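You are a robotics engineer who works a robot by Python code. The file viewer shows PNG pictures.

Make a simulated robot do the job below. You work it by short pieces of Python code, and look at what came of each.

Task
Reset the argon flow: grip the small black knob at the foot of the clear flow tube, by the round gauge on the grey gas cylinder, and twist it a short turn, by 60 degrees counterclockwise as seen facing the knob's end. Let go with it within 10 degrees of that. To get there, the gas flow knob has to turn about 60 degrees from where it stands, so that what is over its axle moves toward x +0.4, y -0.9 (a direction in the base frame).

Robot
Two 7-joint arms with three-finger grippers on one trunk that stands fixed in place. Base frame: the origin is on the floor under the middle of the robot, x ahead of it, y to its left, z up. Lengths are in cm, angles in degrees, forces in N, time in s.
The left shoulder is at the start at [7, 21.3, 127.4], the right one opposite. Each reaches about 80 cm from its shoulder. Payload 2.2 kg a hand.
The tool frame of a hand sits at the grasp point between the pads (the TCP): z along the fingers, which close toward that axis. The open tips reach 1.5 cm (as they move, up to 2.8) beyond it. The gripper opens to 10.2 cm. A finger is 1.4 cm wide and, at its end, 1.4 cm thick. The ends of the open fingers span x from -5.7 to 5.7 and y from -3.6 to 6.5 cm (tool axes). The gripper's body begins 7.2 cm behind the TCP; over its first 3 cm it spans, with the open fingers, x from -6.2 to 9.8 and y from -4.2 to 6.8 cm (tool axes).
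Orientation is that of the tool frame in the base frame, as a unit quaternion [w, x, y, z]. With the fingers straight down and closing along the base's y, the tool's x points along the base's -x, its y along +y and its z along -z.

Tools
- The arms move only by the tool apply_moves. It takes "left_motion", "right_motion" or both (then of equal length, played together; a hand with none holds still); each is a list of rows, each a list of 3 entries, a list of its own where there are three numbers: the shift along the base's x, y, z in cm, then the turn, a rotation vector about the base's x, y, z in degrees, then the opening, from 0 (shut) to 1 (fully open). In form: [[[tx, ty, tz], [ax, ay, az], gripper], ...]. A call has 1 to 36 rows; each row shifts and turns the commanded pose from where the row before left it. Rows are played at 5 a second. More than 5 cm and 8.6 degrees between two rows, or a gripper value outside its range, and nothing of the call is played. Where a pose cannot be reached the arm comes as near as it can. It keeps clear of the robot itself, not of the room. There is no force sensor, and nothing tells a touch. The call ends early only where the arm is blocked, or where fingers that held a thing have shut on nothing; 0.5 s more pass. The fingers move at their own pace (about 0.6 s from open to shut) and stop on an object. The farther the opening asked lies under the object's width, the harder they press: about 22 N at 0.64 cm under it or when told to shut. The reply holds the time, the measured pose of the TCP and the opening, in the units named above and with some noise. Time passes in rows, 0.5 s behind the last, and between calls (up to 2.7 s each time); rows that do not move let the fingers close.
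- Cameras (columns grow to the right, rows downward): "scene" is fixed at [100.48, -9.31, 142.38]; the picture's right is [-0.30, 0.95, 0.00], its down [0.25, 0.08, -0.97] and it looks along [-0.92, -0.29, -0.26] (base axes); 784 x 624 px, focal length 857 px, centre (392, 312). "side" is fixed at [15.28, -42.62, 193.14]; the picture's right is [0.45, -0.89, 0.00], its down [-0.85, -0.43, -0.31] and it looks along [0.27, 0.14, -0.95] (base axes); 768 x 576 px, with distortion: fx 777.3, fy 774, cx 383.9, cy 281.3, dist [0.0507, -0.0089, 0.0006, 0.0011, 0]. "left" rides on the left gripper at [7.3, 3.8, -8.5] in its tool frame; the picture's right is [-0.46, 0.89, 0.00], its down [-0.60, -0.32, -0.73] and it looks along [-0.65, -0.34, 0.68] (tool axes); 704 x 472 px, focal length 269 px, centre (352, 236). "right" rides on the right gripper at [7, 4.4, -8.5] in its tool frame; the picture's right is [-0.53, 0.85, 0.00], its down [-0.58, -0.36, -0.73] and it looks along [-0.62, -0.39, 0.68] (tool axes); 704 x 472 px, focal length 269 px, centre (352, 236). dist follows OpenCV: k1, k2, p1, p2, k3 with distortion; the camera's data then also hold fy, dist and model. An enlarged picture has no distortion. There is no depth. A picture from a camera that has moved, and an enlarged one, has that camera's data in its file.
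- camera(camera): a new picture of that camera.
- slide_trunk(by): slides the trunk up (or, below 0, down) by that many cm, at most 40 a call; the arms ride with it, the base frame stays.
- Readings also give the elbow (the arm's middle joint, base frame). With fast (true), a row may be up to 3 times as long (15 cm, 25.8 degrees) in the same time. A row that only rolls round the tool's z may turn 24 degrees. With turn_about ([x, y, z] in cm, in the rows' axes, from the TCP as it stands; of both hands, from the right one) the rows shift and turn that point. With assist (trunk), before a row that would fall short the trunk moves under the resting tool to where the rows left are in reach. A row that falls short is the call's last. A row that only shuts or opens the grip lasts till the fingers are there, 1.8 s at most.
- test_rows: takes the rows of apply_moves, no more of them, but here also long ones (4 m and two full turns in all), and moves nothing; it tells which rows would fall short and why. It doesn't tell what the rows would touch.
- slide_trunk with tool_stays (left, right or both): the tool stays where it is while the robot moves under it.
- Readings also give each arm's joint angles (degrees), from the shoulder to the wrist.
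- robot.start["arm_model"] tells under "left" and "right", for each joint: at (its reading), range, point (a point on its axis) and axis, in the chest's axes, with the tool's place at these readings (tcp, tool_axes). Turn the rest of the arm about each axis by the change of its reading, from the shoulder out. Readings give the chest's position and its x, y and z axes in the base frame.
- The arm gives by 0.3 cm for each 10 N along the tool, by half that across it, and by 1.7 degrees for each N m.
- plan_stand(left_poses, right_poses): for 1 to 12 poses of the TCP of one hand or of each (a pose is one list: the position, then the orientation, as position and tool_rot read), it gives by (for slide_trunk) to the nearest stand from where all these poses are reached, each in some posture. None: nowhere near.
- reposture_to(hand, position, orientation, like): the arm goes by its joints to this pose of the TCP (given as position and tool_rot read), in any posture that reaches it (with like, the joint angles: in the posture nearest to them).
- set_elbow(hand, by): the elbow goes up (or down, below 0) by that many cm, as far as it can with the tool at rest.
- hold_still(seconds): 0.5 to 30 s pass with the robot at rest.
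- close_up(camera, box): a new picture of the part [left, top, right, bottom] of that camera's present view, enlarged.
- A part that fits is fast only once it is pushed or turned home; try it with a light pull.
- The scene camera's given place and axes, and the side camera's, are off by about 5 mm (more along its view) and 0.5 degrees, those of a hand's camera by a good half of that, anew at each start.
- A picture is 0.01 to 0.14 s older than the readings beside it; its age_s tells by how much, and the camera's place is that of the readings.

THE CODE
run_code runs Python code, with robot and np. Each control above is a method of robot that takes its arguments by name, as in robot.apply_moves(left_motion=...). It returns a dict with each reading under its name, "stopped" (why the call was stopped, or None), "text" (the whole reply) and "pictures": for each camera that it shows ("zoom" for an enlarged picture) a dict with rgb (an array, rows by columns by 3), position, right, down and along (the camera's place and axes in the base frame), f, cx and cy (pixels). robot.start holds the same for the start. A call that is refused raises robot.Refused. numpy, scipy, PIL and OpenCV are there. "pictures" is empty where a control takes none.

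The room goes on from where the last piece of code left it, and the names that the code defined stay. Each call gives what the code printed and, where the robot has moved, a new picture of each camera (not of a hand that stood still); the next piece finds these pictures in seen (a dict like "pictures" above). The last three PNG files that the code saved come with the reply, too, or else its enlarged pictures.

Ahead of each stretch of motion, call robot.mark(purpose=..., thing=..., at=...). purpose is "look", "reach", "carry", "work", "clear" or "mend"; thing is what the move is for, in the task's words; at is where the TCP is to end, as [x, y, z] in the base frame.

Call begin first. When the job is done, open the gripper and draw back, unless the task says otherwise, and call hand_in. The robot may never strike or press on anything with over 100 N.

Request:
begin()

```text
The code runs in /workdir/runs/start0.
clock: 0.0
left_position: [34.44, -6.19, 133.85]
left_tool_rot: [0.0, 0.002, 1.0, 0.0]
left_opening: 9.99
left_joint angles: [120.2, 1.0, -70.0, 81.3, 119.2, -112.1, 91.5]
left_elbow: [32.56, 19.18, 143.27]
right_position: [29.03, -42.39, 126.83]
right_tool_rot: [0.0, 0.0, 1.0, -0.001]
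right_opening: 9.97
right_joint angles: [101.7, -9.7, 57.9, 113.1, 63.8, 115.2, 67.2]
right_elbow: [36.34, -18.58, 135.16]
trunk travel left (down, up): [-81.2, 12.8]
chest position: [0.05, 0.07, 127.45]
chest axes: [[1.0, -0.0004, 0.0], [0.0004, 1.0, 0.0], [0.0, 0.0, 1.0]]
at 0 s; pictures: scene, right, left, side
```

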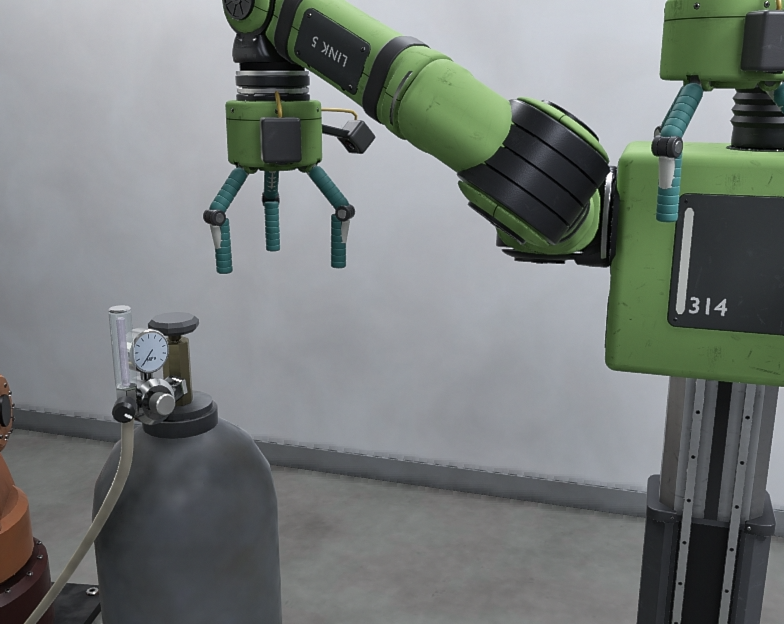

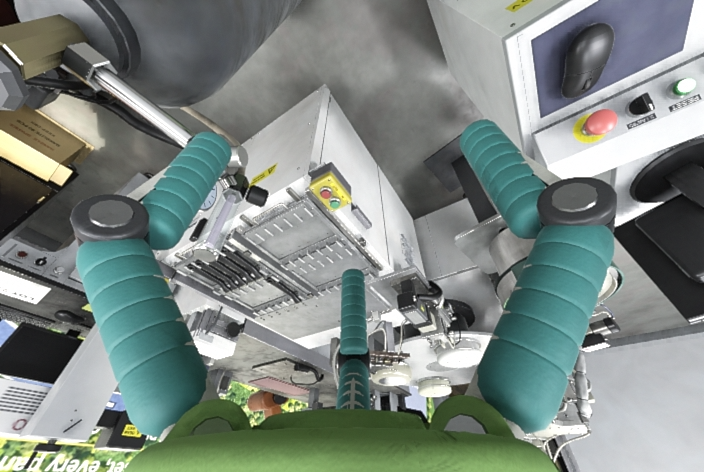

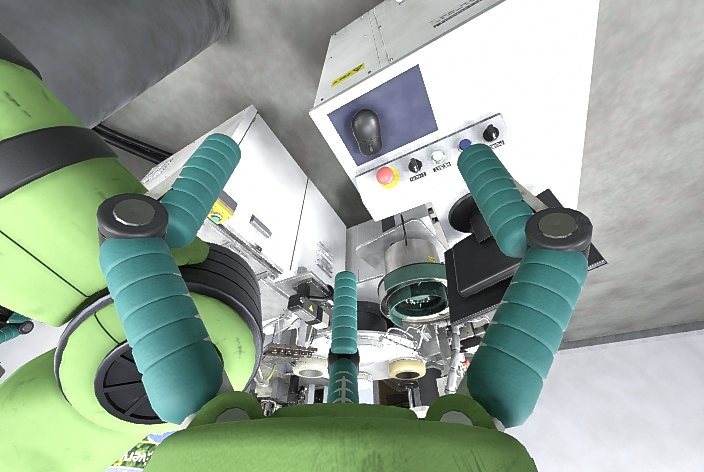

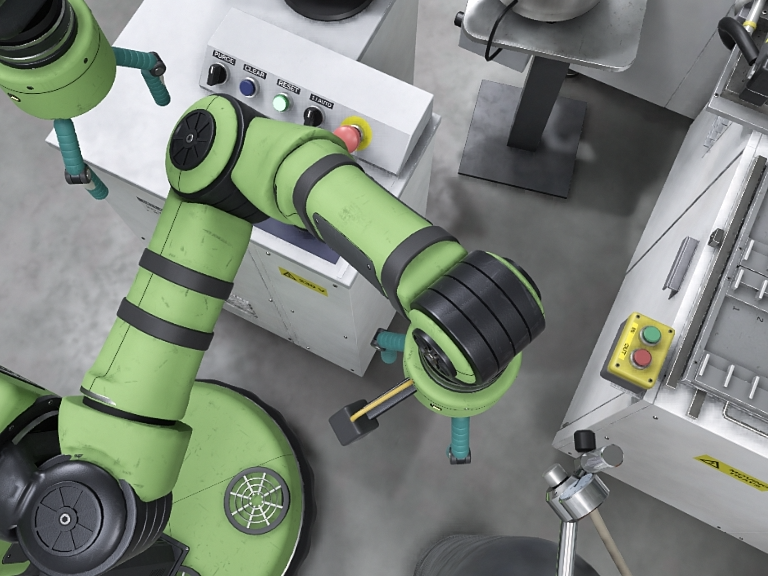

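```python
from PIL import Image
import json
print({k:v for k,v in robot.start.items() if k not in('pictures','text')})
Z={}
for name,cam,box in [('a','scene',[85,290,225,440]),('b','side',[530,415,650,535]),('c','right',[180,130,290,240])]:
    r=robot.close_up(camera=cam,box=box)
    p=r['pictures']['zoom']; Z[name]=p
    print(name,{k:v for k,v in p.items() if k!='rgb'},p['rgb'].shape)
    Image.fromarray(p['rgb']).save(name+'.png')
for c,p in robot.start['pictures'].items(): print(c,{k:v for k,v in p.items() if k!='rgb'})
```

```text
{'stopped': None, 'clock': 0.0, 'left_position': [34.44, -6.19, 133.85], 'left_tool_rot': [0.0, 0.002, 1.0, 0.0], 'left_opening': 9.99, 'left_joint angles': [120.2, 1.0, -70.0, 81.3, 119.2, -112.1, 91.5], 'left_elbow': [32.56, 19.18, 143.27], 'right_position': [29.03, -42.39, 126.83], 'right_tool_rot': [0.0, 0.0, 1.0, -0.001], 'right_opening': 9.97, 'right_joint angles': [101.7, -9.7, 57.9, 113.1, 63.8, 115.2, 67.2], 'right_elbow': [36.34, -18.58, 135.16], 'trunk travel left (down, up)': [-81.2, 12.8], 'chest position': [0.05, 0.07, 127.45], 'chest axes': [[1.0, -0.0004, 0.0], [0.0004, 1.0, 0.0], [0.0, 0.0, 1.0]], 'arm_model': {'left': {'at': [120.24, 0.99, -69.99, 81.26, 119.19, -112.14, 91.51], 'range': [[-66.0, 170.0], [-23.0, 147.0], [-147.0, 147.0], [2.0, 144.0], [-164.0, 164.0], [-115.0, 115.0], [-172.0, 172.0]], 'point': [[7.0, 14.62, 0.0], [7.0, 21.33, 0.0], [14.82, 21.48, 4.56], [32.6, 19.15, 16.06], [34.9, 11.36, 20.71], [34.42, -6.17, 27.84], [34.42, -6.17, 22.34]], 'axis': [[0.0, -1.0, 0.0], [-0.5036, 0.0, 0.864], [-0.8638, -0.0172, -0.5035], [0.4783, -0.3421, -0.8089], [0.0252, 0.926, -0.3767], [-0.9996, 0.0273, 0.0003], [0.0003, -0.0001, 1.0]], 'slides': [False, False, False, False, False, False, False], 'tcp': [34.41, -6.17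, 6.49], 'tool_axes': [[-1.0, 0.001, 0.0003], [0.001, 1.0, 0.0001], [-0.0003, 0.0001, -1.0]]}, 'right': {'at': [101.71, -9.73, 57.88, 113.15, 63.8, 115.16, 67.21], 'range': [[-66.0, 170.0], [-23.0, 147.0], [-147.0, 147.0], [2.0, 144.0], [-164.0, 164.0], [-115.0, 115.0], [-172.0, 172.0]], 'point': [[7.0, -14.62, 0.0], [7.0, -21.33, 0.0], [15.73, -19.8, 1.81], [36.2, -18.63, 7.61], [35.67, -26.55, 12.56], [29.05, -42.34, 20.64], [29.05, -42.35, 15.14]], 'axis': [[0.0, -1.0, 0.0], [0.2029, 0.0, -0.9792], [0.9651, 0.1691, 0.2], [0.2599, -0.524, -0.8111], [-0.3496, -0.834, 0.4268], [0.9224, -0.3863, 0.0007], [0.0, -0.0019, -1.0]], 'slides': [False, False, False, False, False, False, False], 'tcp': [29.05, -42.38, -0.71], 'tool_axes': [[-1.0, -0.0011, 0.0], [-0.0011, 1.0, -0.0019], [0.0, -0.0019, -1.0]]}}}
a {'position': array([100.48,  -9.31, 142.38]), 'right': array([-0.2965,  0.955 ,  0.    ]), 'down': array([ 0.247 ,  0.0767, -0.966 ]), 'along': array([-0.9225, -0.2864, -0.2586]), 'f': 3566.0, 'cx': 1377.9, 'cy': 91.5, 'age_s': 0.066} (624, 784, 3)
b {'position': array([ 15.28, -42.62, 193.14]), 'right': array([ 0.4481, -0.894 ,  0.    ]), 'down': array([-0.8508, -0.4265, -0.307 ]), 'along': array([ 0.2745,  0.1376, -0.9517]), 'f': 3744.4, 'cx': -600.3, 'cy': -641.5, 'age_s': 0.098} (576, 768, 3)
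c {'position': array([ 21.97, -37.9 , 135.3 ]), 'right': array([ 0.5324,  0.8465, -0.0016]), 'down': array([ 0.5771, -0.3616,  0.7323]), 'along': array([ 0.6192, -0.3908, -0.6811]), 'f': 1155.4, 'cx': 854.0, 'cy': 454.8, 'age_s': 0.047} (472, 704, 3)
scene {'position': array([100.48,  -9.31, 142.38]), 'right': array([-0.2965,  0.955 ,  0.    ]), 'down': array([ 0.247 ,  0.0767, -0.966 ]), 'along': array([-0.9225, -0.2864, -0.2586]), 'f': 857.2, 'cx': 392.0, 'cy': 312.0, 'age_s': 0.066}
right {'position': array([ 21.97, -37.9 , 135.3 ]), 'right': array([ 0.5324,  0.8465, -0.0016]), 'down': array([ 0.5771, -0.3616,  0.7323]), 'along': array([ 0.6192, -0.3908, -0.6811]), 'f': 269.3, 'cx': 352.0, 'cy': 236.0, 'age_s': 0.047}
left {'position': array([ 27.08,  -2.33, 142.51]), 'right': array([ 4.659e-01,  8.849e-01, -3.000e-04]), 'down': array([ 0.6037, -0.3176,  0.7312]), 'along': array([ 0.6469, -0.3408, -0.6822]), 'f': 269.3, 'cx': 352.0, 'cy': 236.0, 'age_s': 0.024}
side {'position': array([ 15.28, -42.62, 193.14]), 'right': array([ 0.4481, -0.894 ,  0.    ]), 'down': array([-0.8508, -0.4265, -0.307 ]), 'along': array([ 0.2745,  0.1376, -0.9517]), 'f': 777.3, 'cx': 383.9, 'cy': 281.3, 'fy': 774.0, 'dist': array([ 0.0507, -0.0089,  0.0006,  0.0011,  0.    ]), 'model': 'radial', 'age_s': 0.098}
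at 0 s; pictures: a.png, b.png, c.png
```

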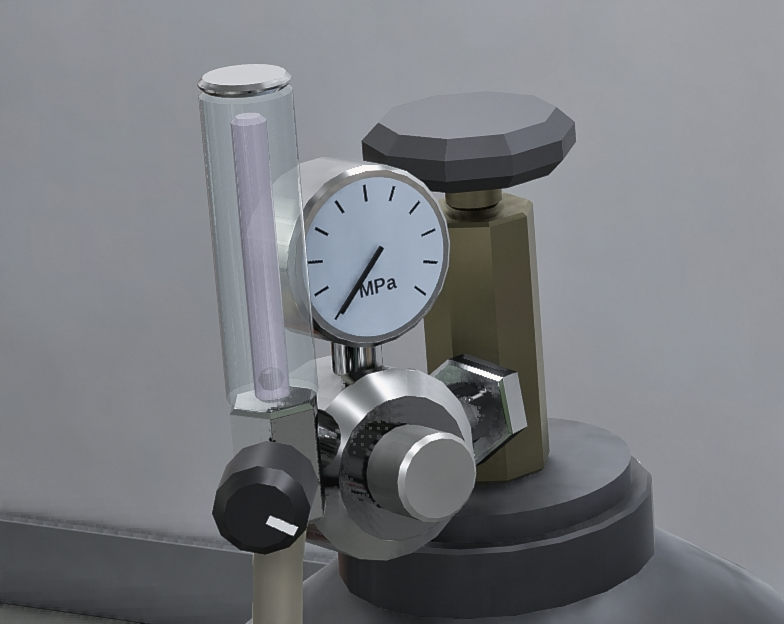

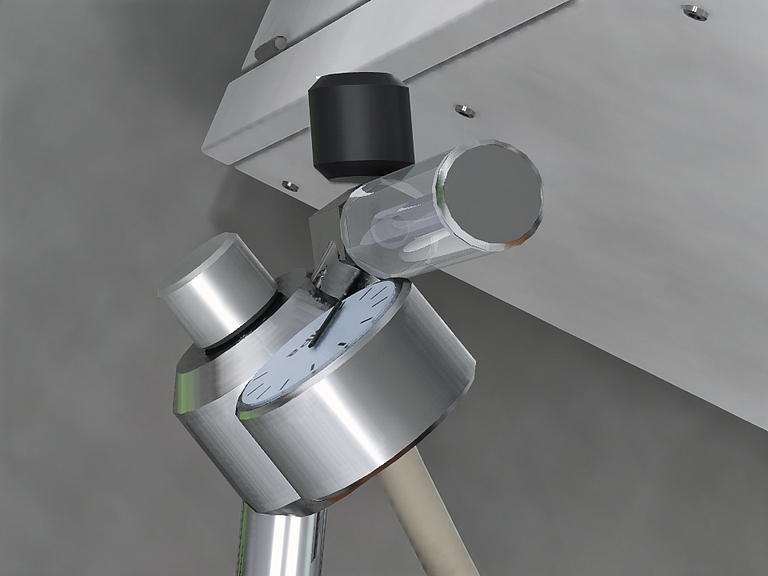

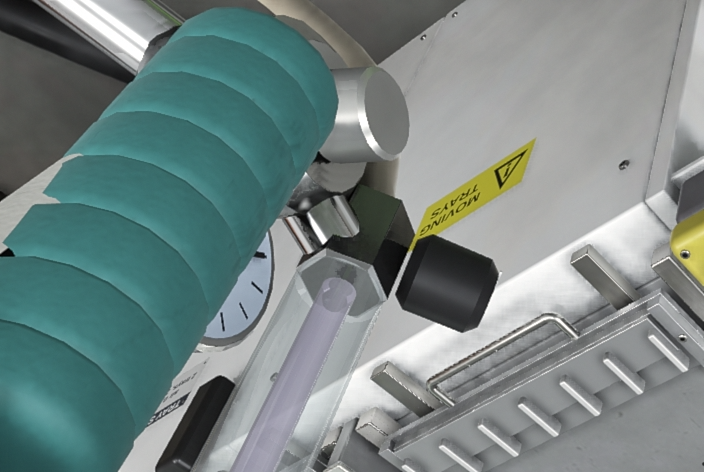

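```python
def ray(p,u,v):
    d=p['along']+p['right']*(u-p['cx'])/p['f']+p['down']*(v-p['cy'])/p.get('fy',p['f'])
    return np.array(p['position'],float),d/np.linalg.norm(d)
def tri(*obs):
    A=np.zeros((3,3));b=np.zeros(3);rs=[ray(*o) for o in obs]
    for o,d in rs:
        M=np.eye(3)-np.outer(d,d);A+=M;b+=M@o
    x=np.linalg.solve(A,b)
    return x,[round(float(np.linalg.norm(np.cross(x-o,d))),2) for o,d in rs]
def proj(p,X):
    d=np.array(X)-p['position'];z=d@p['along']
    return np.stack([p['cx']+p['f']*(d@p['right'])/z,p['cy']+p.get('fy',p['f'])*(d@p['down'])/z],-1)
np.set_printoptions(precision=3,suppress=True)
a,b,c=Z['a'],Z['b'],Z['c']
print('face',tri((a,258,511),(b,358,75),(c,489,298)))
print('mid',tri((a,264,497),(b,361,126),(c,448,283)))
print('back',tri((b,364,178),(c,406,268)))
print('face bc',tri((b,358,75),(c,489,298)))
print('face ac',tri((a,258,511),(c,489,298)))
print('face ab',tri((a,258,511),(b,358,75)))
print('silver end',tri((a,438,477),(b,196,262),(c,386,112)))
print('tube top',tri((a,245,76),(b,492,194)))
print('gauge',tri((a,378,255),(b,318,340)))
print('ball',tri((a,271,379),(b,392,232),(c,336,293)))
for name,cam,box in [('d','scene',[95,380,165,440]),('e','scene',[0,230,400,624]),('f','side',[400,250,768,576])]:
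    r=robot.close_up(camera=cam,box=box)
    p=r['pictures']['zoom']; Z[name]=p
    Image.fromarray(p['rgb']).save(name+'.png')
```

```text
face (array([ 33.7  , -56.942, 111.199]), [0.49, 0.31, 0.23])
mid (array([ 32.739, -57.447, 111.163]), [0.47, 0.34, 0.18])
back (array([ 31.531, -57.53 , 111.546]), [0.06, 0.06])
face bc (array([ 33.544, -56.655, 111.255]), [0.09, 0.09])
face ac (array([ 33.696, -57.191, 111.129]), [0.33, 0.33])
face ab (array([ 33.81 , -56.944, 111.361]), [0.38, 0.38])
silver end (array([ 28.583, -55.434, 110.391]), [0.42, 0.27, 0.19])
tube top (array([ 30.753, -58.438, 120.939]), [0.41, 0.41])
gauge (array([ 27.557, -57.426, 115.686]), [0.33, 0.33])
ball (array([ 30.595, -58.461, 113.222]), [0.52, 0.32, 0.23])
at 0 s; pictures: d.png, e.png, f.png
```

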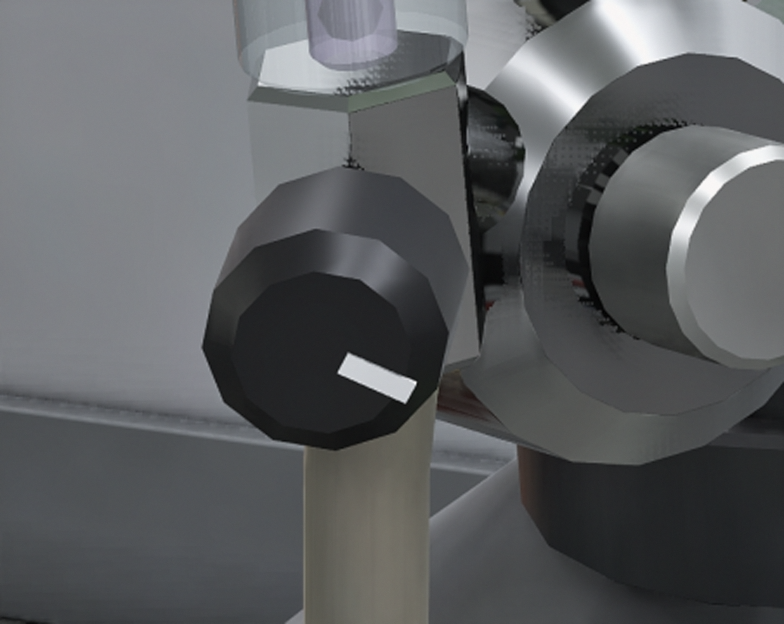

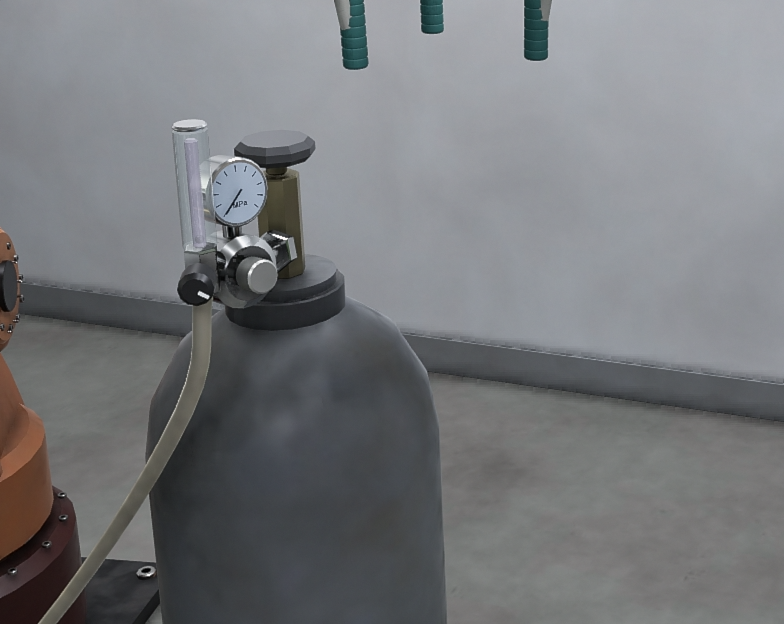

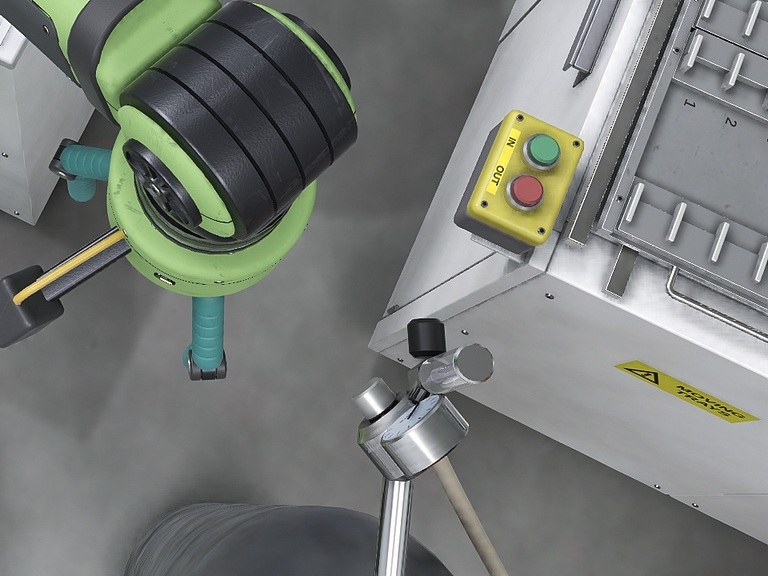

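```python
from scipy.spatial.transform import Rotation as R
import cv2
def onz(p,u,v,z):
    o,d=ray(p,u,v);return o+d*(z-o[2])/d[2]
for e in [((308,90),(314,165)),((409,86),(414,162))]:
    A=onz(b,*e[0],111.2);B=onz(b,*e[1],111.2);d=A-B;print(A,B,np.degrees(np.arctan2(d[1],d[0])),np.linalg.norm(d))
P=robot.start['pictures']
print('btn box',tri((P['side'],641,358),(P['right'],326,193)))
print('estop',tri((P['side'],346,138),(P['right'],601,121),(P['left'],385,175)))
ang=np.radians(24); ax=np.array([np.cos(ang),np.sin(ang),0])
face=np.array([33.65,-56.85,111.2])
def q2R(q): return R.from_quat([q[1],q[2],q[3],q[0]])
def R2q(r):
    q=r.as_quat();return [float(q[3]),float(q[0]),float(q[1]),float(q[2])]
R0=q2R(robot.start['right_tool_rot']);p0=np.array(robot.start['right_position'])
def Rgoal(roll,ax=ax):
    z=-ax;x=np.array([0,0,1.]);x=x-z*(x@z);x/=np.linalg.norm(x);y=np.cross(z,x)
    return R.from_rotvec(ax*np.radians(roll))*R.from_matrix(np.stack([x,y,z],1))
for roll in (-60,-30,0,24,45,60,90):
    Rg=Rgoal(roll);rv=(Rg*R0.inv()).as_rotvec(degrees=True)
    poses=[list(face+ax*s)+R2q(Rg) for s in (0.8,5)]
    print(roll,np.linalg.norm(rv),robot.plan_stand(right_poses=poses)['text'])
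Rg=Rgoal(0);rv=(Rg*R0.inv()).as_rotvec(degrees=True)
print(robot.test_rows(right_motion=[[list(face+ax*6-p0),list(rv),0.5],[list(-ax*5.2),[0,0,0],0.5],[[0,0,0],list(ax*60),0.5]])['text'])
```

```text
[ 32.855 -55.788 111.2  ] [ 31.434 -56.512 111.2  ] 26.994520319899436 1.593957128268979
[ 33.913 -57.709 111.2  ] [ 32.457 -58.41  111.2  ] 25.69519991042825 1.6163011403182694
btn box (array([ 53.244, -65.132,  82.885]), [0.03, 0.03])
estop (array([ 62.898, -12.339,  88.734]), [0.22, 0.36, 0.2])
-60 95.40638162605241 by: None
-30 90.10502939527542 by: None
0 92.454238707605 by: None
24 99.52253629918394 by: None
45 108.73049224344227 by: None
60 116.62796877941014 by: None
90 134.7457129592295 by: None
right hand would fall short: row 1 (row 1: joint 6 at its end (1 is at the shoulder); short by 1.7 cm and 7.0 degrees; another posture of the arm reaches the last pose; with assist the robot looks for a place from which the rows are in reach)
at 0 s; pictures: scene, side
```

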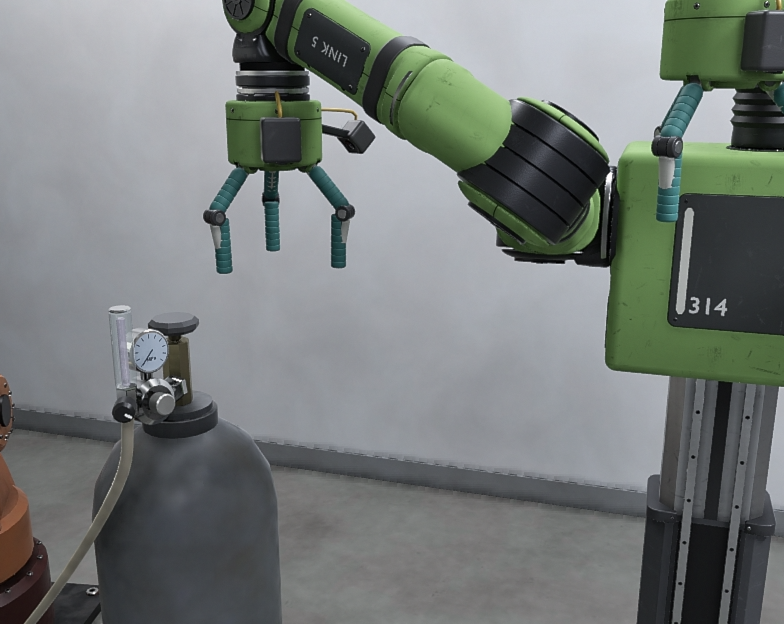

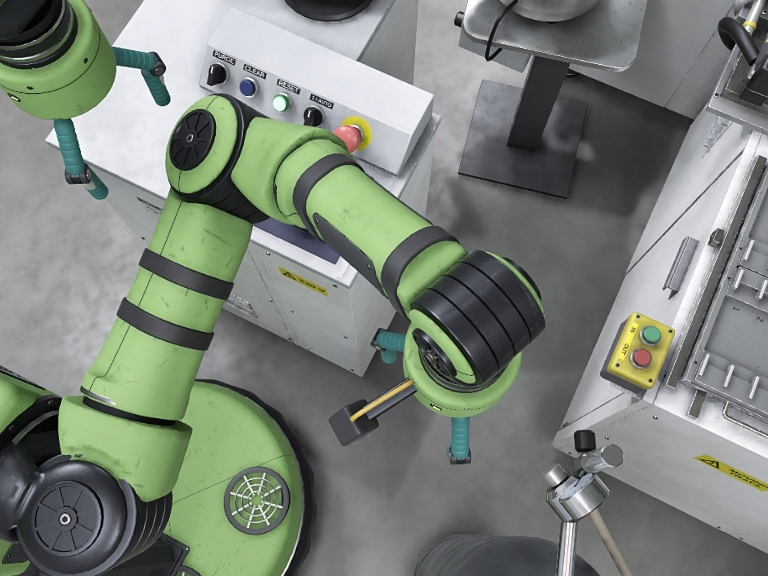

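```python
from scipy.optimize import least_squares, minimize
M=robot.start['arm_model']['right']
q0=np.array(M['at']);rng=np.array(M['range'])
def fk(q,h=127.45,pts=False):
    Rm=np.eye(3);t=np.zeros(3);ps=[]
    for i in range(7):
        a_=np.array(M['axis'][i]);a_/=np.linalg.norm(a_);p=np.array(M['point'][i])
        ps.append(Rm@p+t)
        r=R.from_rotvec(a_*np.radians(q[i]-q0[i])).as_matrix()
        t=t+Rm@(p-r@p);Rm=Rm@r
    off=np.array([0.05,0.07,h])
    X=Rm@np.array(M['tcp'])+t+off;T=Rm@np.array(M['tool_axes']).T
    return (X,T,np.array(ps)+off) if pts else (X,T)
ang=np.radians(26);ax=np.array([np.cos(ang),np.sin(ang),0])
def ikmin(X,Rg,h,qi=q0):
    lo=rng[:,0].copy();hi=rng[:,1].copy();lo[5]=-170;hi[5]=170
    def res(q):
        x,T=fk(q,h)
        return np.r_[(x-X)*10,(R.from_matrix(T)*Rg.inv()).as_rotvec(degrees=True)*3,q[5]*0.02]
    s=least_squares(res,np.clip(qi,lo+.1,hi-.1),bounds=(lo,hi))
    return s.x,np.linalg.norm(s.fun[:6])
for h in (140,134,127.45,120,111):
    for s in (0.8,3,5,7):
        q,e=ikmin(face+ax*s,Rgoal(-26,ax),h)
        print(h,s,q.round(0),round(e,2),fk(q,h,True)[2][3].round(0))
for s in (0.8,2,3,4):
    print(s,robot.plan_stand(right_poses=[list(face+ax*s)+R2q(Rgoal(-26,ax))])['text'])
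```

```text
140 0.8 [ 60.  19.  99.  11.  23. 112. 147.] 15.13 [ 31. -34. 126.]
140 3 [ 60.  18.  90.  11.  31. 112. 146.] 22.94 [ 31. -33. 126.]
140 5 [ 61.  16.  87.  11.  34. 112. 146.] 30.43 [ 32. -32. 126.]
140 7 [ 61.  14.  85.  11.  35. 112. 146.] 38.28 [ 32. -32. 127.]
134 0.8 [ 70.  16. 116.  25.  -0. 109. 144.] 0.07 [ 33. -32. 123.]
134 3 [ 67.  19. 106.  11.  10. 117. 142.] 5.61 [ 32. -34. 122.]
134 5 [ 66.  18.  94.  11.  21. 117. 141.] 13.49 [ 33. -33. 123.]
134 7 [ 67.  16.  89.  11.  26. 117. 140.] 21.76 [ 33. -32. 123.]
127.45 0.8 [ 78.   7. 108.  46.   0.  99. 136.] 0.03 [ 36. -28. 121.]
127.45 3 [ 78.   9. 109.  37.  -0. 106. 136.] 0.04 [ 35. -29. 120.]
127.45 5 [ 76.  15. 109.  22.  -0. 115. 136.] 0.08 [ 34. -32. 120.]
127.45 7 [ 74.  17.  98.  11.  11. 121. 135.] 7.06 [ 34. -33. 119.]
120 0.8 [ 85.   2. 100.  56.   0.  95. 127.] 0.02 [ 37. -25. 117.]
120 3 [ 84.   4. 100.  49.   0. 101. 127.] 0.03 [ 37. -26. 116.]
120 5 [ 84.   6. 100.  40.   0. 107. 127.] 0.03 [ 37. -27. 116.]
120 7 [ 83.  10. 100.  28.   0. 115. 127.] 0.05 [ 36. -30. 116.]
111 0.8 [ 90.   1.  90.  59.  -0.  94. 116.] 0.02 [ 37. -24. 111.]
111 3 [ 90.   2.  90.  53.   0.  99. 116.] 0.02 [ 37. -25. 111.]
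111 5 [ 90.   4.  90.  45.   0. 105. 116.] 0.03 [ 37. -26. 111.]
111 7 [ 90.   7.  90.  35.   0. 112. 116.] 0.04 [ 37. -28. 111.]
0.8 by: -10.0
2 by: -10.0
3 by: -10.0
4 by: -20.0
at 0 s; pictures: scene, side
```

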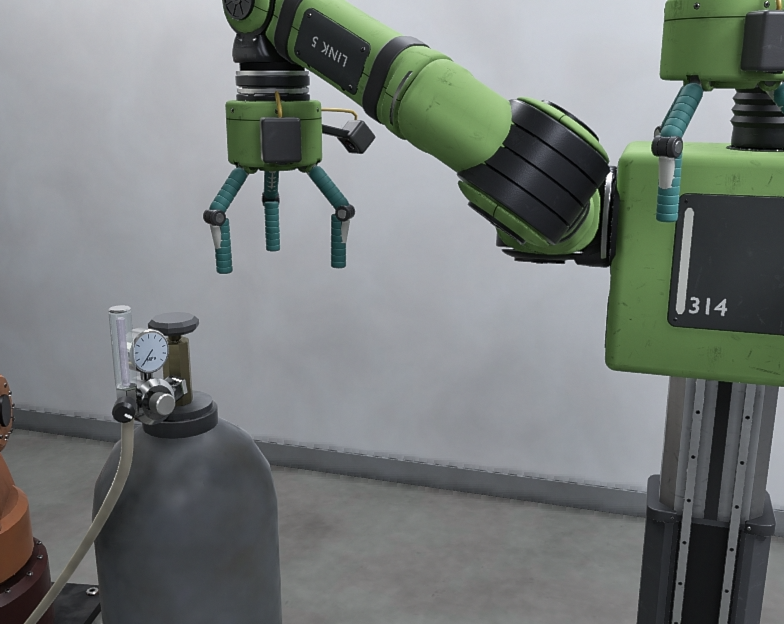

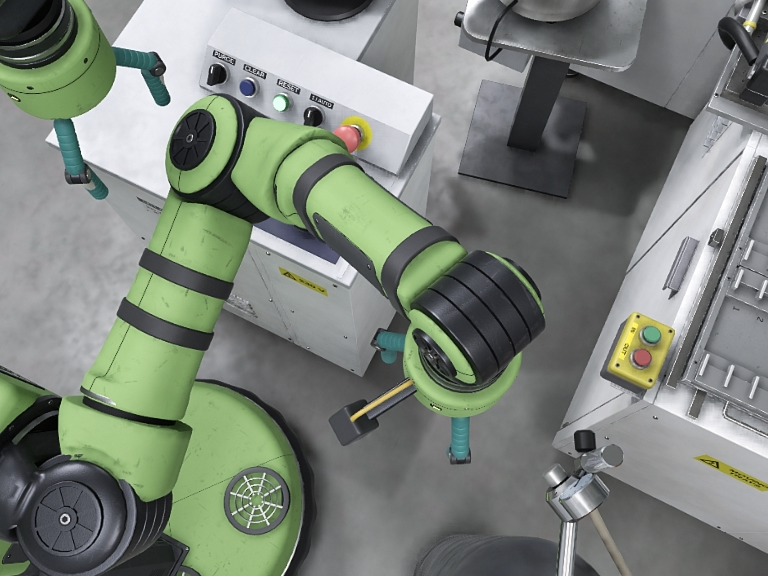

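```python
def smooth(n):
    t=np.linspace(0,1,n+1);return 0.5*t+0.5*(3*t**2-2*t**3)
def mkpath(pA,RA,gA,pB,RB,gB,c1,c2,n):
    rv=(RB*RA.inv()).as_rotvec();out=[]
    for s in smooth(n):
        p=(1-s)**3*pA+3*s*(1-s)**2*c1+3*s*s*(1-s)*c2+s**3*pB
        out.append((p,R.from_rotvec(rv*s)*RA,gA+(gB-gA)*min(1,s*1.5)))
    return out
def rows_of(path):
    return [[[float(v) for v in B[0]-A[0]],[float(v) for v in (B[1]*A[1].inv()).as_rotvec(degrees=True)],float(B[2])] for A,B in zip(path[:-1],path[1:])]
obst=[(np.array([30.7,-58.4,z]),1.2) for z in np.arange(104,121.5,1)]+[(face-ax*1.1,1.5),(np.array([27,-58.5,115.7]),2.7),(np.array([28.4,-56,110.4]),1.4),(np.array([27,-58.5,110.4]),3)]
def clear(p,Rr,g):
    r=g*5.1+0.7;pts=[]
    for th in np.radians([90,-30,210]):
        u=np.array([np.cos(th),np.sin(th),0])
        for z in np.linspace(2.1,-3,6):pts.append((u*r+[0,0,z],0.9))
        for s in np.linspace(0,1,5):pts.append((u*(r+.5+(3-r)*s)+[0,0,-3-4.2*s],1.1))
    pts+=[(np.array([0,0,-10.]),6),(np.array([7,4.4,-9.5]),2.5)]
    return min(np.linalg.norm(p+Rr.apply(x)-o)-rx-ro for x,rx in pts for o,ro in obst)
for roll in (-10,):
  for s_pre in (3.6,4.0):
    Rg=Rgoal(roll,ax);pre=face+ax*s_pre
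    path=mkpath(p0,R0,1,pre,Rg,0.48,p0+np.array([2,-3,-6]),pre+np.array([0.5,3,3]),15)
    print([round(clear(*w),1) for w in path])
    rows=rows_of(path)
    extra=[[list(-ax*(s_pre-0.9)),[0,0,0],0.48],[[0,0,0],list(ax*60),0.48],[list(ax*3.1),[0,0,0],0.48]]
    print(roll,s_pre,max(np.linalg.norm(r[1]) for r in rows),robot.test_rows(right_motion=rows+extra)['text'])
q=q0
for w in path:
    q,e=ikmin(w[0],w[1],127.45,q);print(w[0],q.round(0),round(e,2))
```

```text
[np.float64(11.9), np.float64(11.4), np.float64(10.8), np.float64(10.2), np.float64(9.2), np.float64(7.9), np.float64(6.7), np.float64(5.5), np.float64(4.3), np.float64(3.1), np.float64(2.2), np.float64(1.7), np.float64(1.5), np.float64(1.5), np.float64(1.6), np.float64(1.7)]
-10 3.6 7.582821911111334 every row is in reach
[np.float64(11.9), np.float64(11.4), np.float64(10.8), np.float64(10.2), np.float64(9.2), np.float64(8.0), np.float64(6.7), np.float64(5.7), np.float64(4.5), np.float64(3.3), np.float64(2.5), np.float64(2.0), np.float64(1.8), np.float64(1.9), np.float64(1.9), np.float64(1.9)]
-10 4.0 7.582821911111334 every row is in reach
[ 29.03 -42.39 126.83] [170.  -6. 128. 113.  13.  66. 123.] 0.01
[ 29.29  -42.764 126.113] [170.  -3. 131. 112.   7.  66. 128.] 0.01
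[ 29.684 -43.295 125.18 ] [169.   0. 136. 110.   0.  66. 135.] 0.01
[ 30.227 -43.989 124.065] [163.  -0. 135. 107.   0.  67. 134.] 0.01
[ 30.918 -44.843 122.805] [156.  -1. 135. 104.   0.  68. 134.] 0.01
[ 31.739 -45.84  121.442] [148.  -2. 134.  99.   0.  71. 133.] 0.01
[ 32.652 -46.952 120.021] [139.  -2. 133.  94.   0.  73. 132.] 0.01
[ 33.603 -48.138 118.592] [130.  -2. 131.  88.   0.  77. 131.] 0.01
[ 34.534 -49.349 117.203] [121.  -2. 129.  80.   0.  81. 130.] 0.02
[ 35.383 -50.535 115.897] [112.  -1. 126.  73.   0.  85. 129.] 0.02
[ 36.1   -51.646 114.712] [104.   1. 123.  65.   0.  90. 128.] 0.02
[ 36.648 -52.644 113.675] [ 97.   2. 120.  57.   0.  95. 126.] 0.02
[ 37.015 -53.498 112.805] [ 90.   5. 116.  49.   0.  99. 125.] 0.03
[ 37.211 -54.191 112.106] [ 85.   7. 113.  42.  -0. 104. 123.] 0.03
[ 37.271 -54.722 111.574] [ 80.   9. 111.  36.  -0. 107. 122.] 0.04
[ 37.245 -55.097 111.2  ] [ 77.  11. 109.  31.  -0. 110. 120.] 0.05
at 0 s; pictures: scene, side
```

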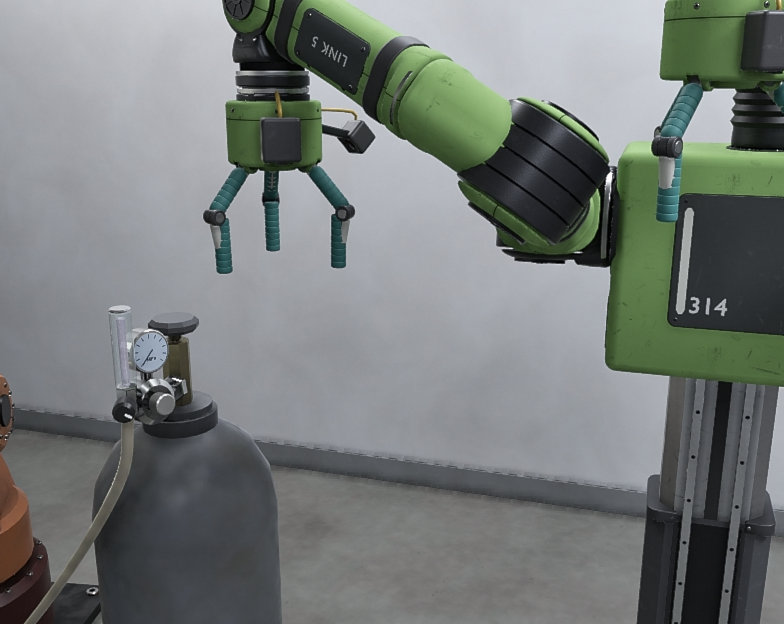

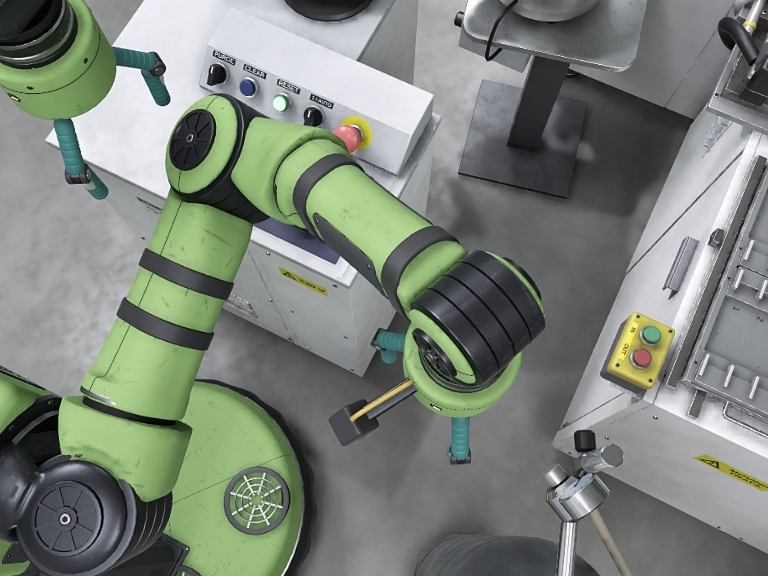

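```python
Rg=Rgoal(0,ax);pre=face+ax*4.0
path=mkpath(p0,R0,1,pre,Rg,0.45,p0+np.array([2.5,-3,-6]),pre+np.array([0.5,3,3]),15)
rows=rows_of(path)
print(min(clear(*w) for w in path))
t=robot.test_rows(right_motion=rows+[[list(-ax*3.1),[0,0,0],0.45],[[0,0,0],list(ax*60),0.45],[list(ax*3.1),[0,0,0],0.45]])['text'];print(t)
if 'every row' in t:
    robot.mark(purpose='reach',thing='gas flow knob',at=[float(v) for v in face+ax*0.9])
    r=robot.apply_moves(right_motion=rows);print(r['text'])
    for name,cam,box in [('g','side',[510,350,650,480]),('h','right',[262,110,442,290])]:
        p=robot.close_up(camera=cam,box=box)['pictures']['zoom']; Z[name]=p
        Image.fromarray(p['rgb']).save(name+'.png')
```

```text
1.828907383371583
every row is in reach
clock: 3.7
left_position: [34.43, -6.19, 133.85]
left_tool_rot: [0.0, 0.002, 1.0, 0.0]
left_opening: 9.99
left_joint angles: [120.3, 0.9, -69.9, 81.1, 119.2, -112.2, 91.4]
left_elbow: [32.61, 19.03, 143.83]
right_position: [37.17, -55.04, 111.0]
right_tool_rot: [0.69, 0.159, -0.688, 0.16]
right_opening: 4.33
right_joint angles: [65.4, 11.3, 67.6, 31.2, 38.4, 113.7, 98.1]
right_elbow: [33.86, -29.98, 116.31]
right joints allow a turn about the tool's z of: [70.0, -290.0]
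trunk travel left (down, up): [-81.2, 12.8]
chest position: [-0.02, 0.01, 127.27]
chest axes: [[1.0, 0.0, 0.0], [0.0, 1.0, 0.0], [0.0, 0.0, 1.0]]
at 4 s; pictures: scene, right, side, g.png, h.png
```

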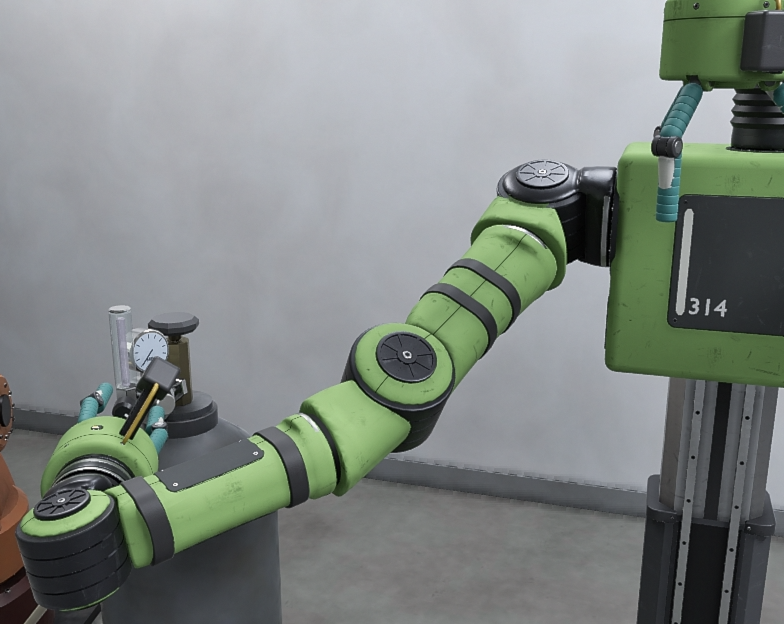

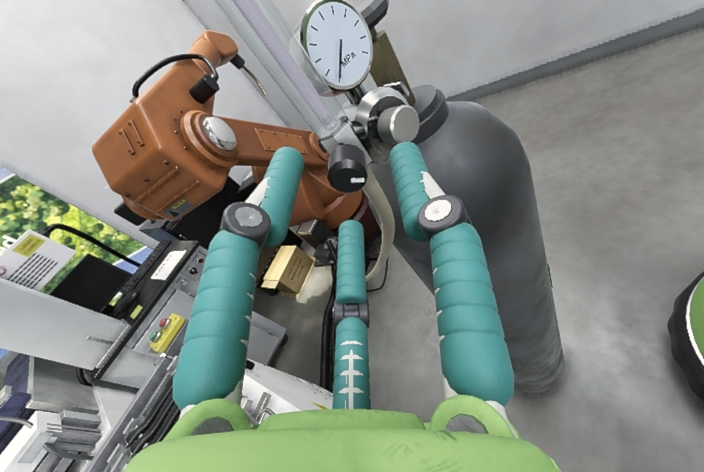

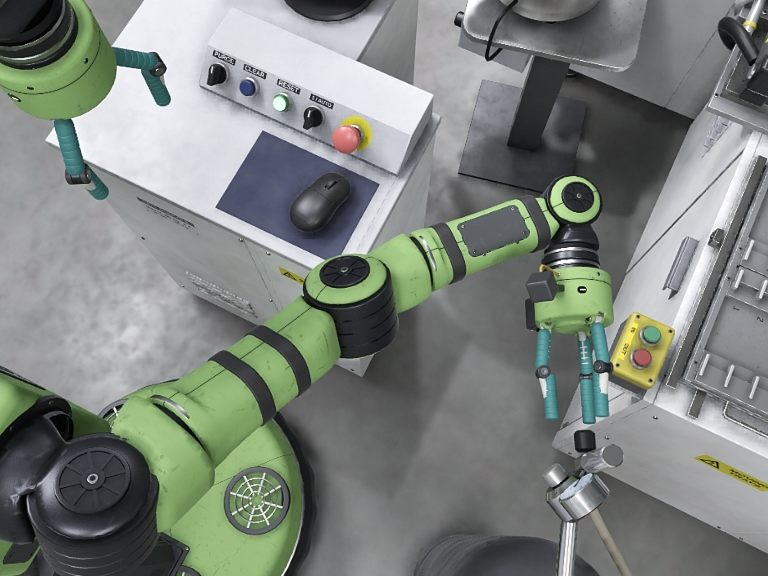

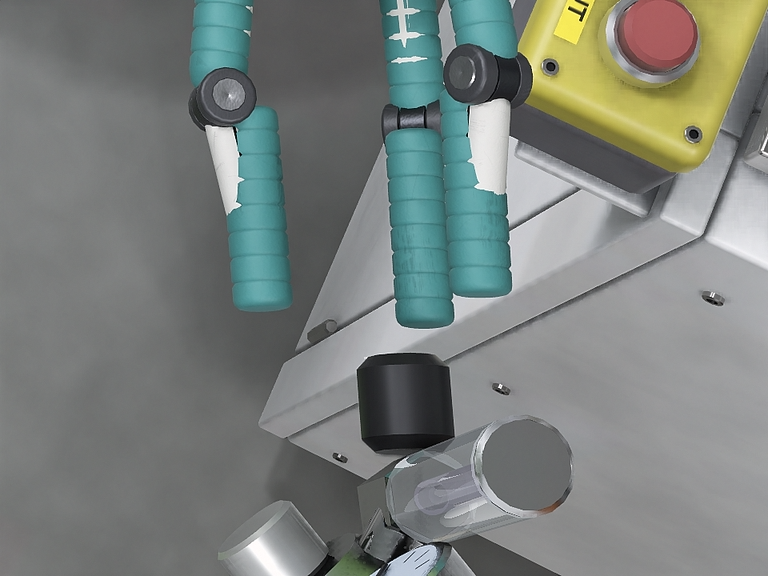

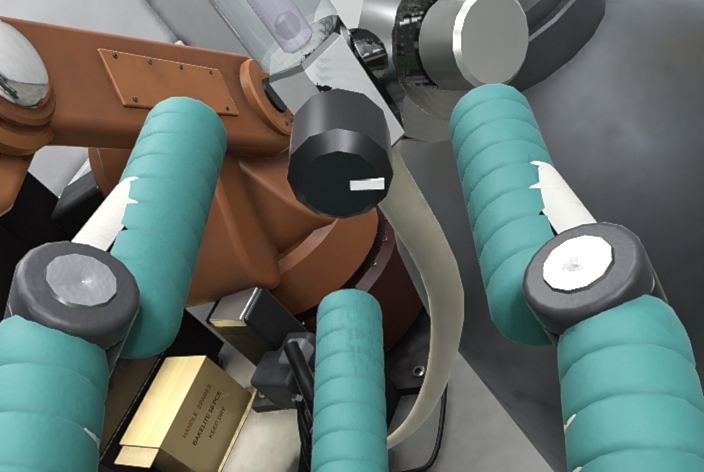

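```python
g,h=Z['g'],Z['h']
pc=np.array(r['right_position']);Rc=q2R(r['right_tool_rot'])
print('face gh',tri((g,403,356),(h,339,183)))
print('face ch',tri((c,489,298),(h,339,183)))
print('face all',tri((a,258,511),(g,403,356),(c,489,298),(h,339,183)))
def circ(C,n,rad,N=48):
    n=n/np.linalg.norm(n);u=np.cross([0,0,1.],n)
    if np.linalg.norm(u)<1e-2:u=np.array([1.,0,0])
    u/=np.linalg.norm(u);v=np.cross(n,u);t=np.linspace(0,2*np.pi,N)
    return C+rad*(np.outer(np.cos(t),u)+np.outer(np.sin(t),v))
def overlay(p,pc,Rc,op,F,name,tip=2.75):
    im=p['rgb'].copy()
    def dr(X,col):cv2.polylines(im,[np.round(proj(p,X)*16).astype(np.int32)],False,col,1,cv2.LINE_AA,4)
    for th in np.radians([90,-30,210]):
        u=np.array([np.cos(th),np.sin(th),0])*(op/2+0.7)
        for z in (tip,tip-2,tip-4.6):dr(circ(pc+Rc.apply(u+[0,0,z]),Rc.apply([0,0,1]),0.7),(255,255,0))
        print(name,proj(p,pc+Rc.apply(u+[0,0,tip])))
    for s,rad in ((0,0.78),(0.33,1.09),(1.95,1.09),(2.28,0.78)):dr(circ(F-ax*s,ax,rad),(255,0,0))
    Image.fromarray(im).save(name+'.png')
F=tri((g,403,356),(c,489,298),(h,339,183))[0];print(F,Rc.inv().apply(F-pc))
overlay(g,pc,Rc,4.33,F,'og');overlay(h,pc,Rc,4.33,F,'oh')
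p=robot.close_up(camera='right',box=[307,128,387,208])['pictures']['zoom'];Z['i']=p;Image.fromarray(p['rgb']).save('i.png')
```

```text
face gh (array([ 33.843, -56.863, 110.831]), [0.19, 0.19])
face ch (array([ 33.755, -57.178, 110.694]), [0.05, 0.05])
face all (array([ 33.778, -57.007, 111.033]), [0.52, 0.33, 0.21, 0.23])
[ 33.765 -56.942 110.8  ] [-0.212 -0.212  3.894]
og [281.191 307.391]
og [490.713 293.956]
og [436.354 323.478]
oh [485.318 130.174]
oh [208.923 140.435]
oh [355.423 304.869]
at 4 s; pictures: og.png, oh.png, i.png
```

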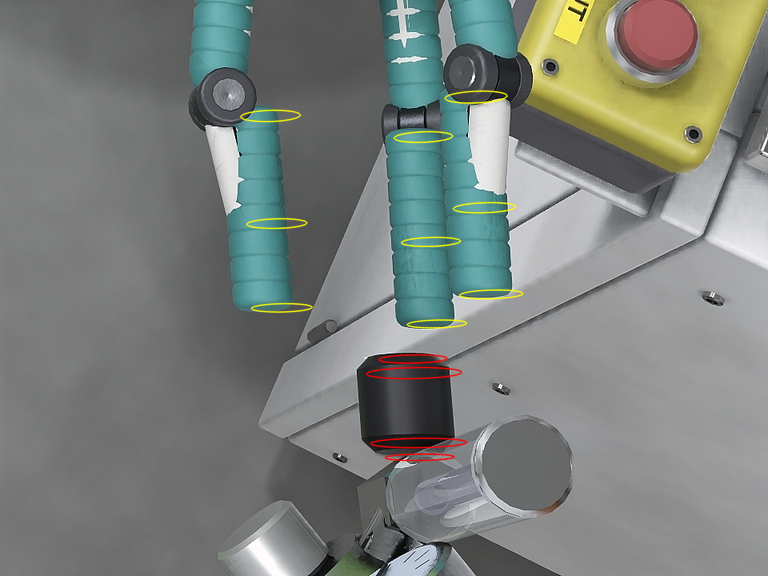

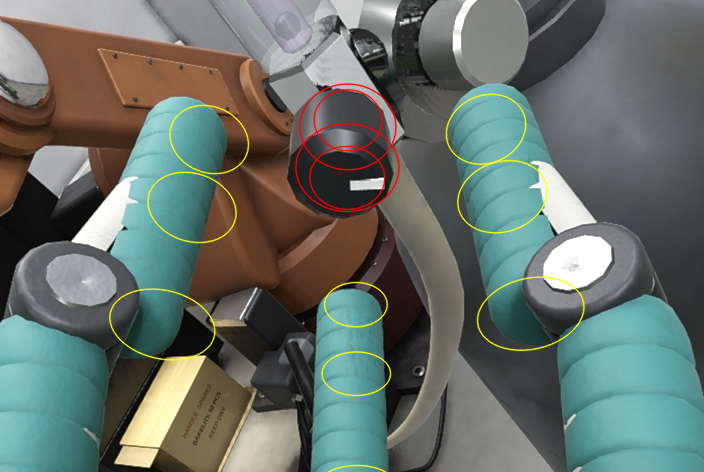

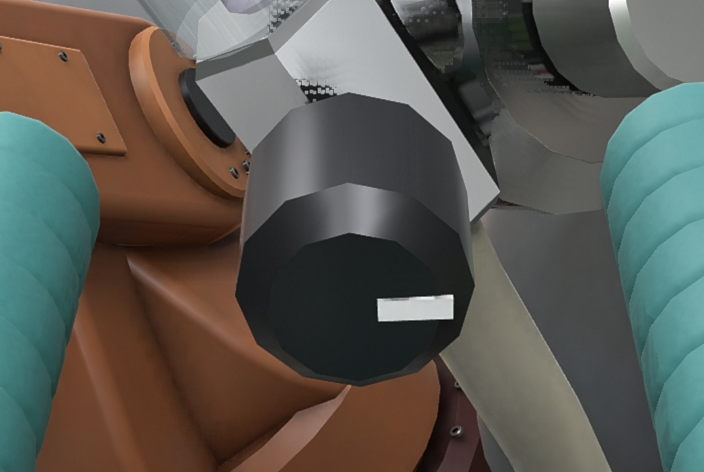

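```python
def tips(pc,Rc,rad,tip=2.75): return np.array([pc+Rc.apply([rad*np.cos(t),rad*np.sin(t),tip]) for t in np.radians([90,-30,210])])
for rad in (3.0,3.05,3.1):
    dg=proj(g,tips(pc,Rc,rad))-np.array([(262.5,307),(425,324),(481.5,293)])
    dh=proj(h,tips(pc,Rc,rad,2.7))-np.array([(489,120),(187,132),(350,311)])
    print(rad,dg.round(1).tolist(),dh.round(1).tolist())
rad=3.05
dg=(proj(g,tips(pc,Rc,rad))-np.array([(262.5,307),(425,324),(481.5,293)])).mean(0)
dh=(proj(h,tips(pc,Rc,rad,2.7))-np.array([(489,120),(187,132),(350,311)])).mean(0)
g2=dict(g,cx=g['cx']-dg[0],cy=g['cy']-dg[1]);h2=dict(h,cx=h['cx']-dh[0],cy=h['cy']-dh[1])
F,e=tri((g2,403.5,357),(h2,339,183));print(F,e,Rc.inv().apply(F-pc))
overlay(g2,pc,Rc,4.7,F,'og');overlay(h2,pc,Rc,4.7,F,'oh')
# mark angle (as seen facing the end, ccw from the right)
e1=np.cross([0,0,1.],ax);e2=np.array([0,0,1.])
def markang(p,A,B,Fp):
    out=[]
    for uv in (A,B):
        o,d=ray(p,*uv);out.append(o+d*((Fp-o)@ax)/(d@ax))
    d=out[1]-out[0];return np.degrees(np.arctan2(d@e2,d@e1))
print(markang(Z['d'],(343,363),(412,393),F),markang(Z['i'],(378,321),(453,318.5),F))
```

```text
3.0 [[13.0, 0.3], [70.0, -30.8], [-43.6, 31.2]] [[3.7, 8.1], [14.3, 6.9], [5.7, -0.3]]
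3.05 [[10.9, 0.3], [71.6, -31.0], [-43.0, 31.4]] [[6.3, 6.7], [11.7, 5.8], [5.7, 1.2]]
3.1 [[8.8, 0.3], [73.2, -31.3], [-42.4, 31.7]] [[8.9, 5.4], [9.0, 4.6], [5.8, 2.8]]
[ 33.864 -57.03  110.643] [0.02, 0.02] [-0.369 -0.334  3.843]
og [260.217 307.078]
og [483.45  292.746]
og [425.333 324.176]
oh [486.999 120.627]
oh [191.179 131.668]
oh [347.832 306.094]
-29.377174245420633 -30.036125929169177
at 4 s; pictures: og.png, oh.png
```

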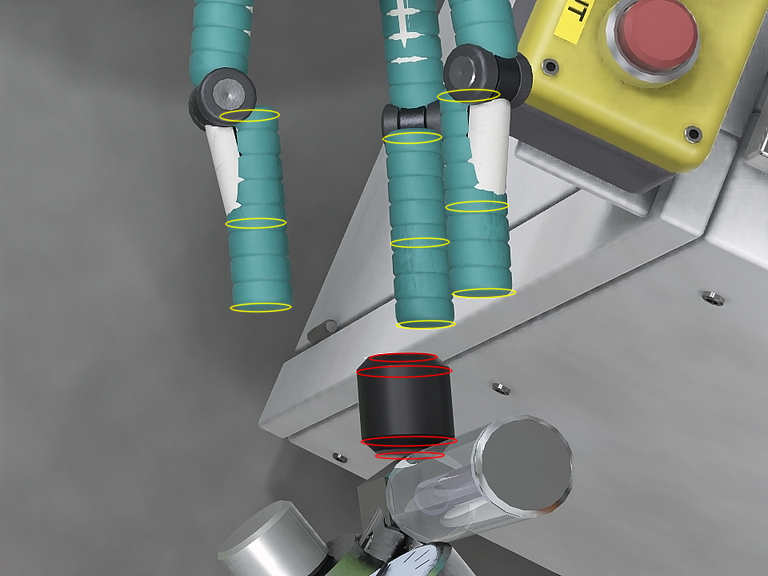

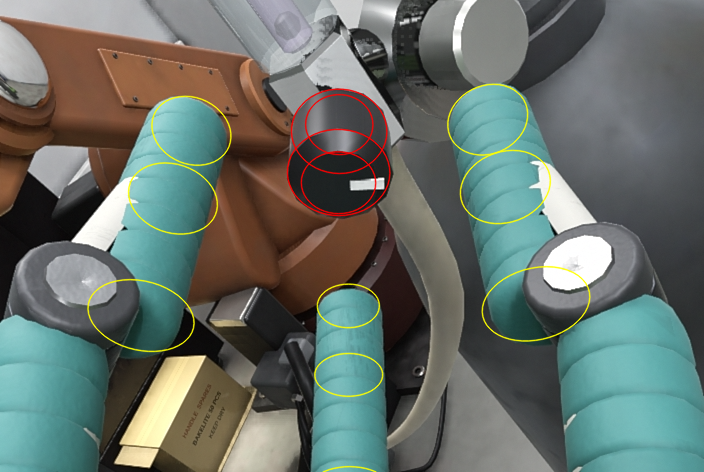

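```python
goal=F+ax*0.9
d=goal-pc;dl=d-ax*(d@ax);da=ax*(d@ax)
rows=[[list(dl*wl+da*wa),[0,0,0],gp] for wl,wa,gp in ((0.6,0.2,0.42),(0.4,0.35,0.38),(0,0.3,0.34),(0,0.15,0.34))]
robot.mark(purpose='reach',thing='gas flow knob',at=[float(v) for v in goal])
r=robot.apply_moves(right_motion=rows);print(r['text'],goal)
def look(tag):
    global pc,Rc
    pc=np.array(r['right_position']);Rc=q2R(r['right_tool_rot'])
    G=robot.close_up(camera='side',box=[510,350,650,480])['pictures']['zoom']
    H=robot.close_up(camera='right',box=[262,110,442,290])['pictures']['zoom']
    G=dict(G,cx=G['cx']-dg[0],cy=G['cy']-dg[1]);H=dict(H,cx=H['cx']-dh[0],cy=H['cy']-dh[1])
    Z['G'+tag]=G;Z['H'+tag]=H
    return G,H
G,H=look('1');print(Rc.inv().apply(F-pc))
overlay(G,pc,Rc,r['right_opening']+.35,F,'og');overlay(H,pc,Rc,r['right_opening']+.35,F,'oh')
```

```text
clock: 5.0
left_position: [34.43, -6.19, 133.85]
left_tool_rot: [0.0, 0.002, 1.0, 0.0]
left_opening: 9.99
left_joint angles: [120.3, 0.9, -69.9, 81.0, 119.2, -112.2, 91.4]
left_elbow: [32.61, 19.03, 143.83]
right_position: [34.84, -56.46, 110.61]
right_tool_rot: [0.689, 0.16, -0.688, 0.16]
right_opening: 3.3
right_joint angles: [61.9, 8.6, 67.8, 42.8, 38.7, 106.7, 94.3]
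right_elbow: [33.59, -28.34, 114.59]
right joints allow a turn about the tool's z of: [80.0, -290.0]
trunk travel left (down, up): [-81.2, 12.8]
chest position: [-0.02, 0.01, 127.27]
chest axes: [[1.0, 0.0, 0.0001], [0.0, 1.0, 0.0], [-0.0001, 0.0, 1.0]] [ 34.673 -56.635 110.643]
[ 0.032 -0.081  1.127]
og [296.581 425.918]
og [482.465 417.093]
og [433.672 436.865]
oh [471.949 144.22 ]
oh [230.102 152.94 ]
oh [356.313 297.69 ]
at 5 s; pictures: scene, right, side, og.png, oh.png
```

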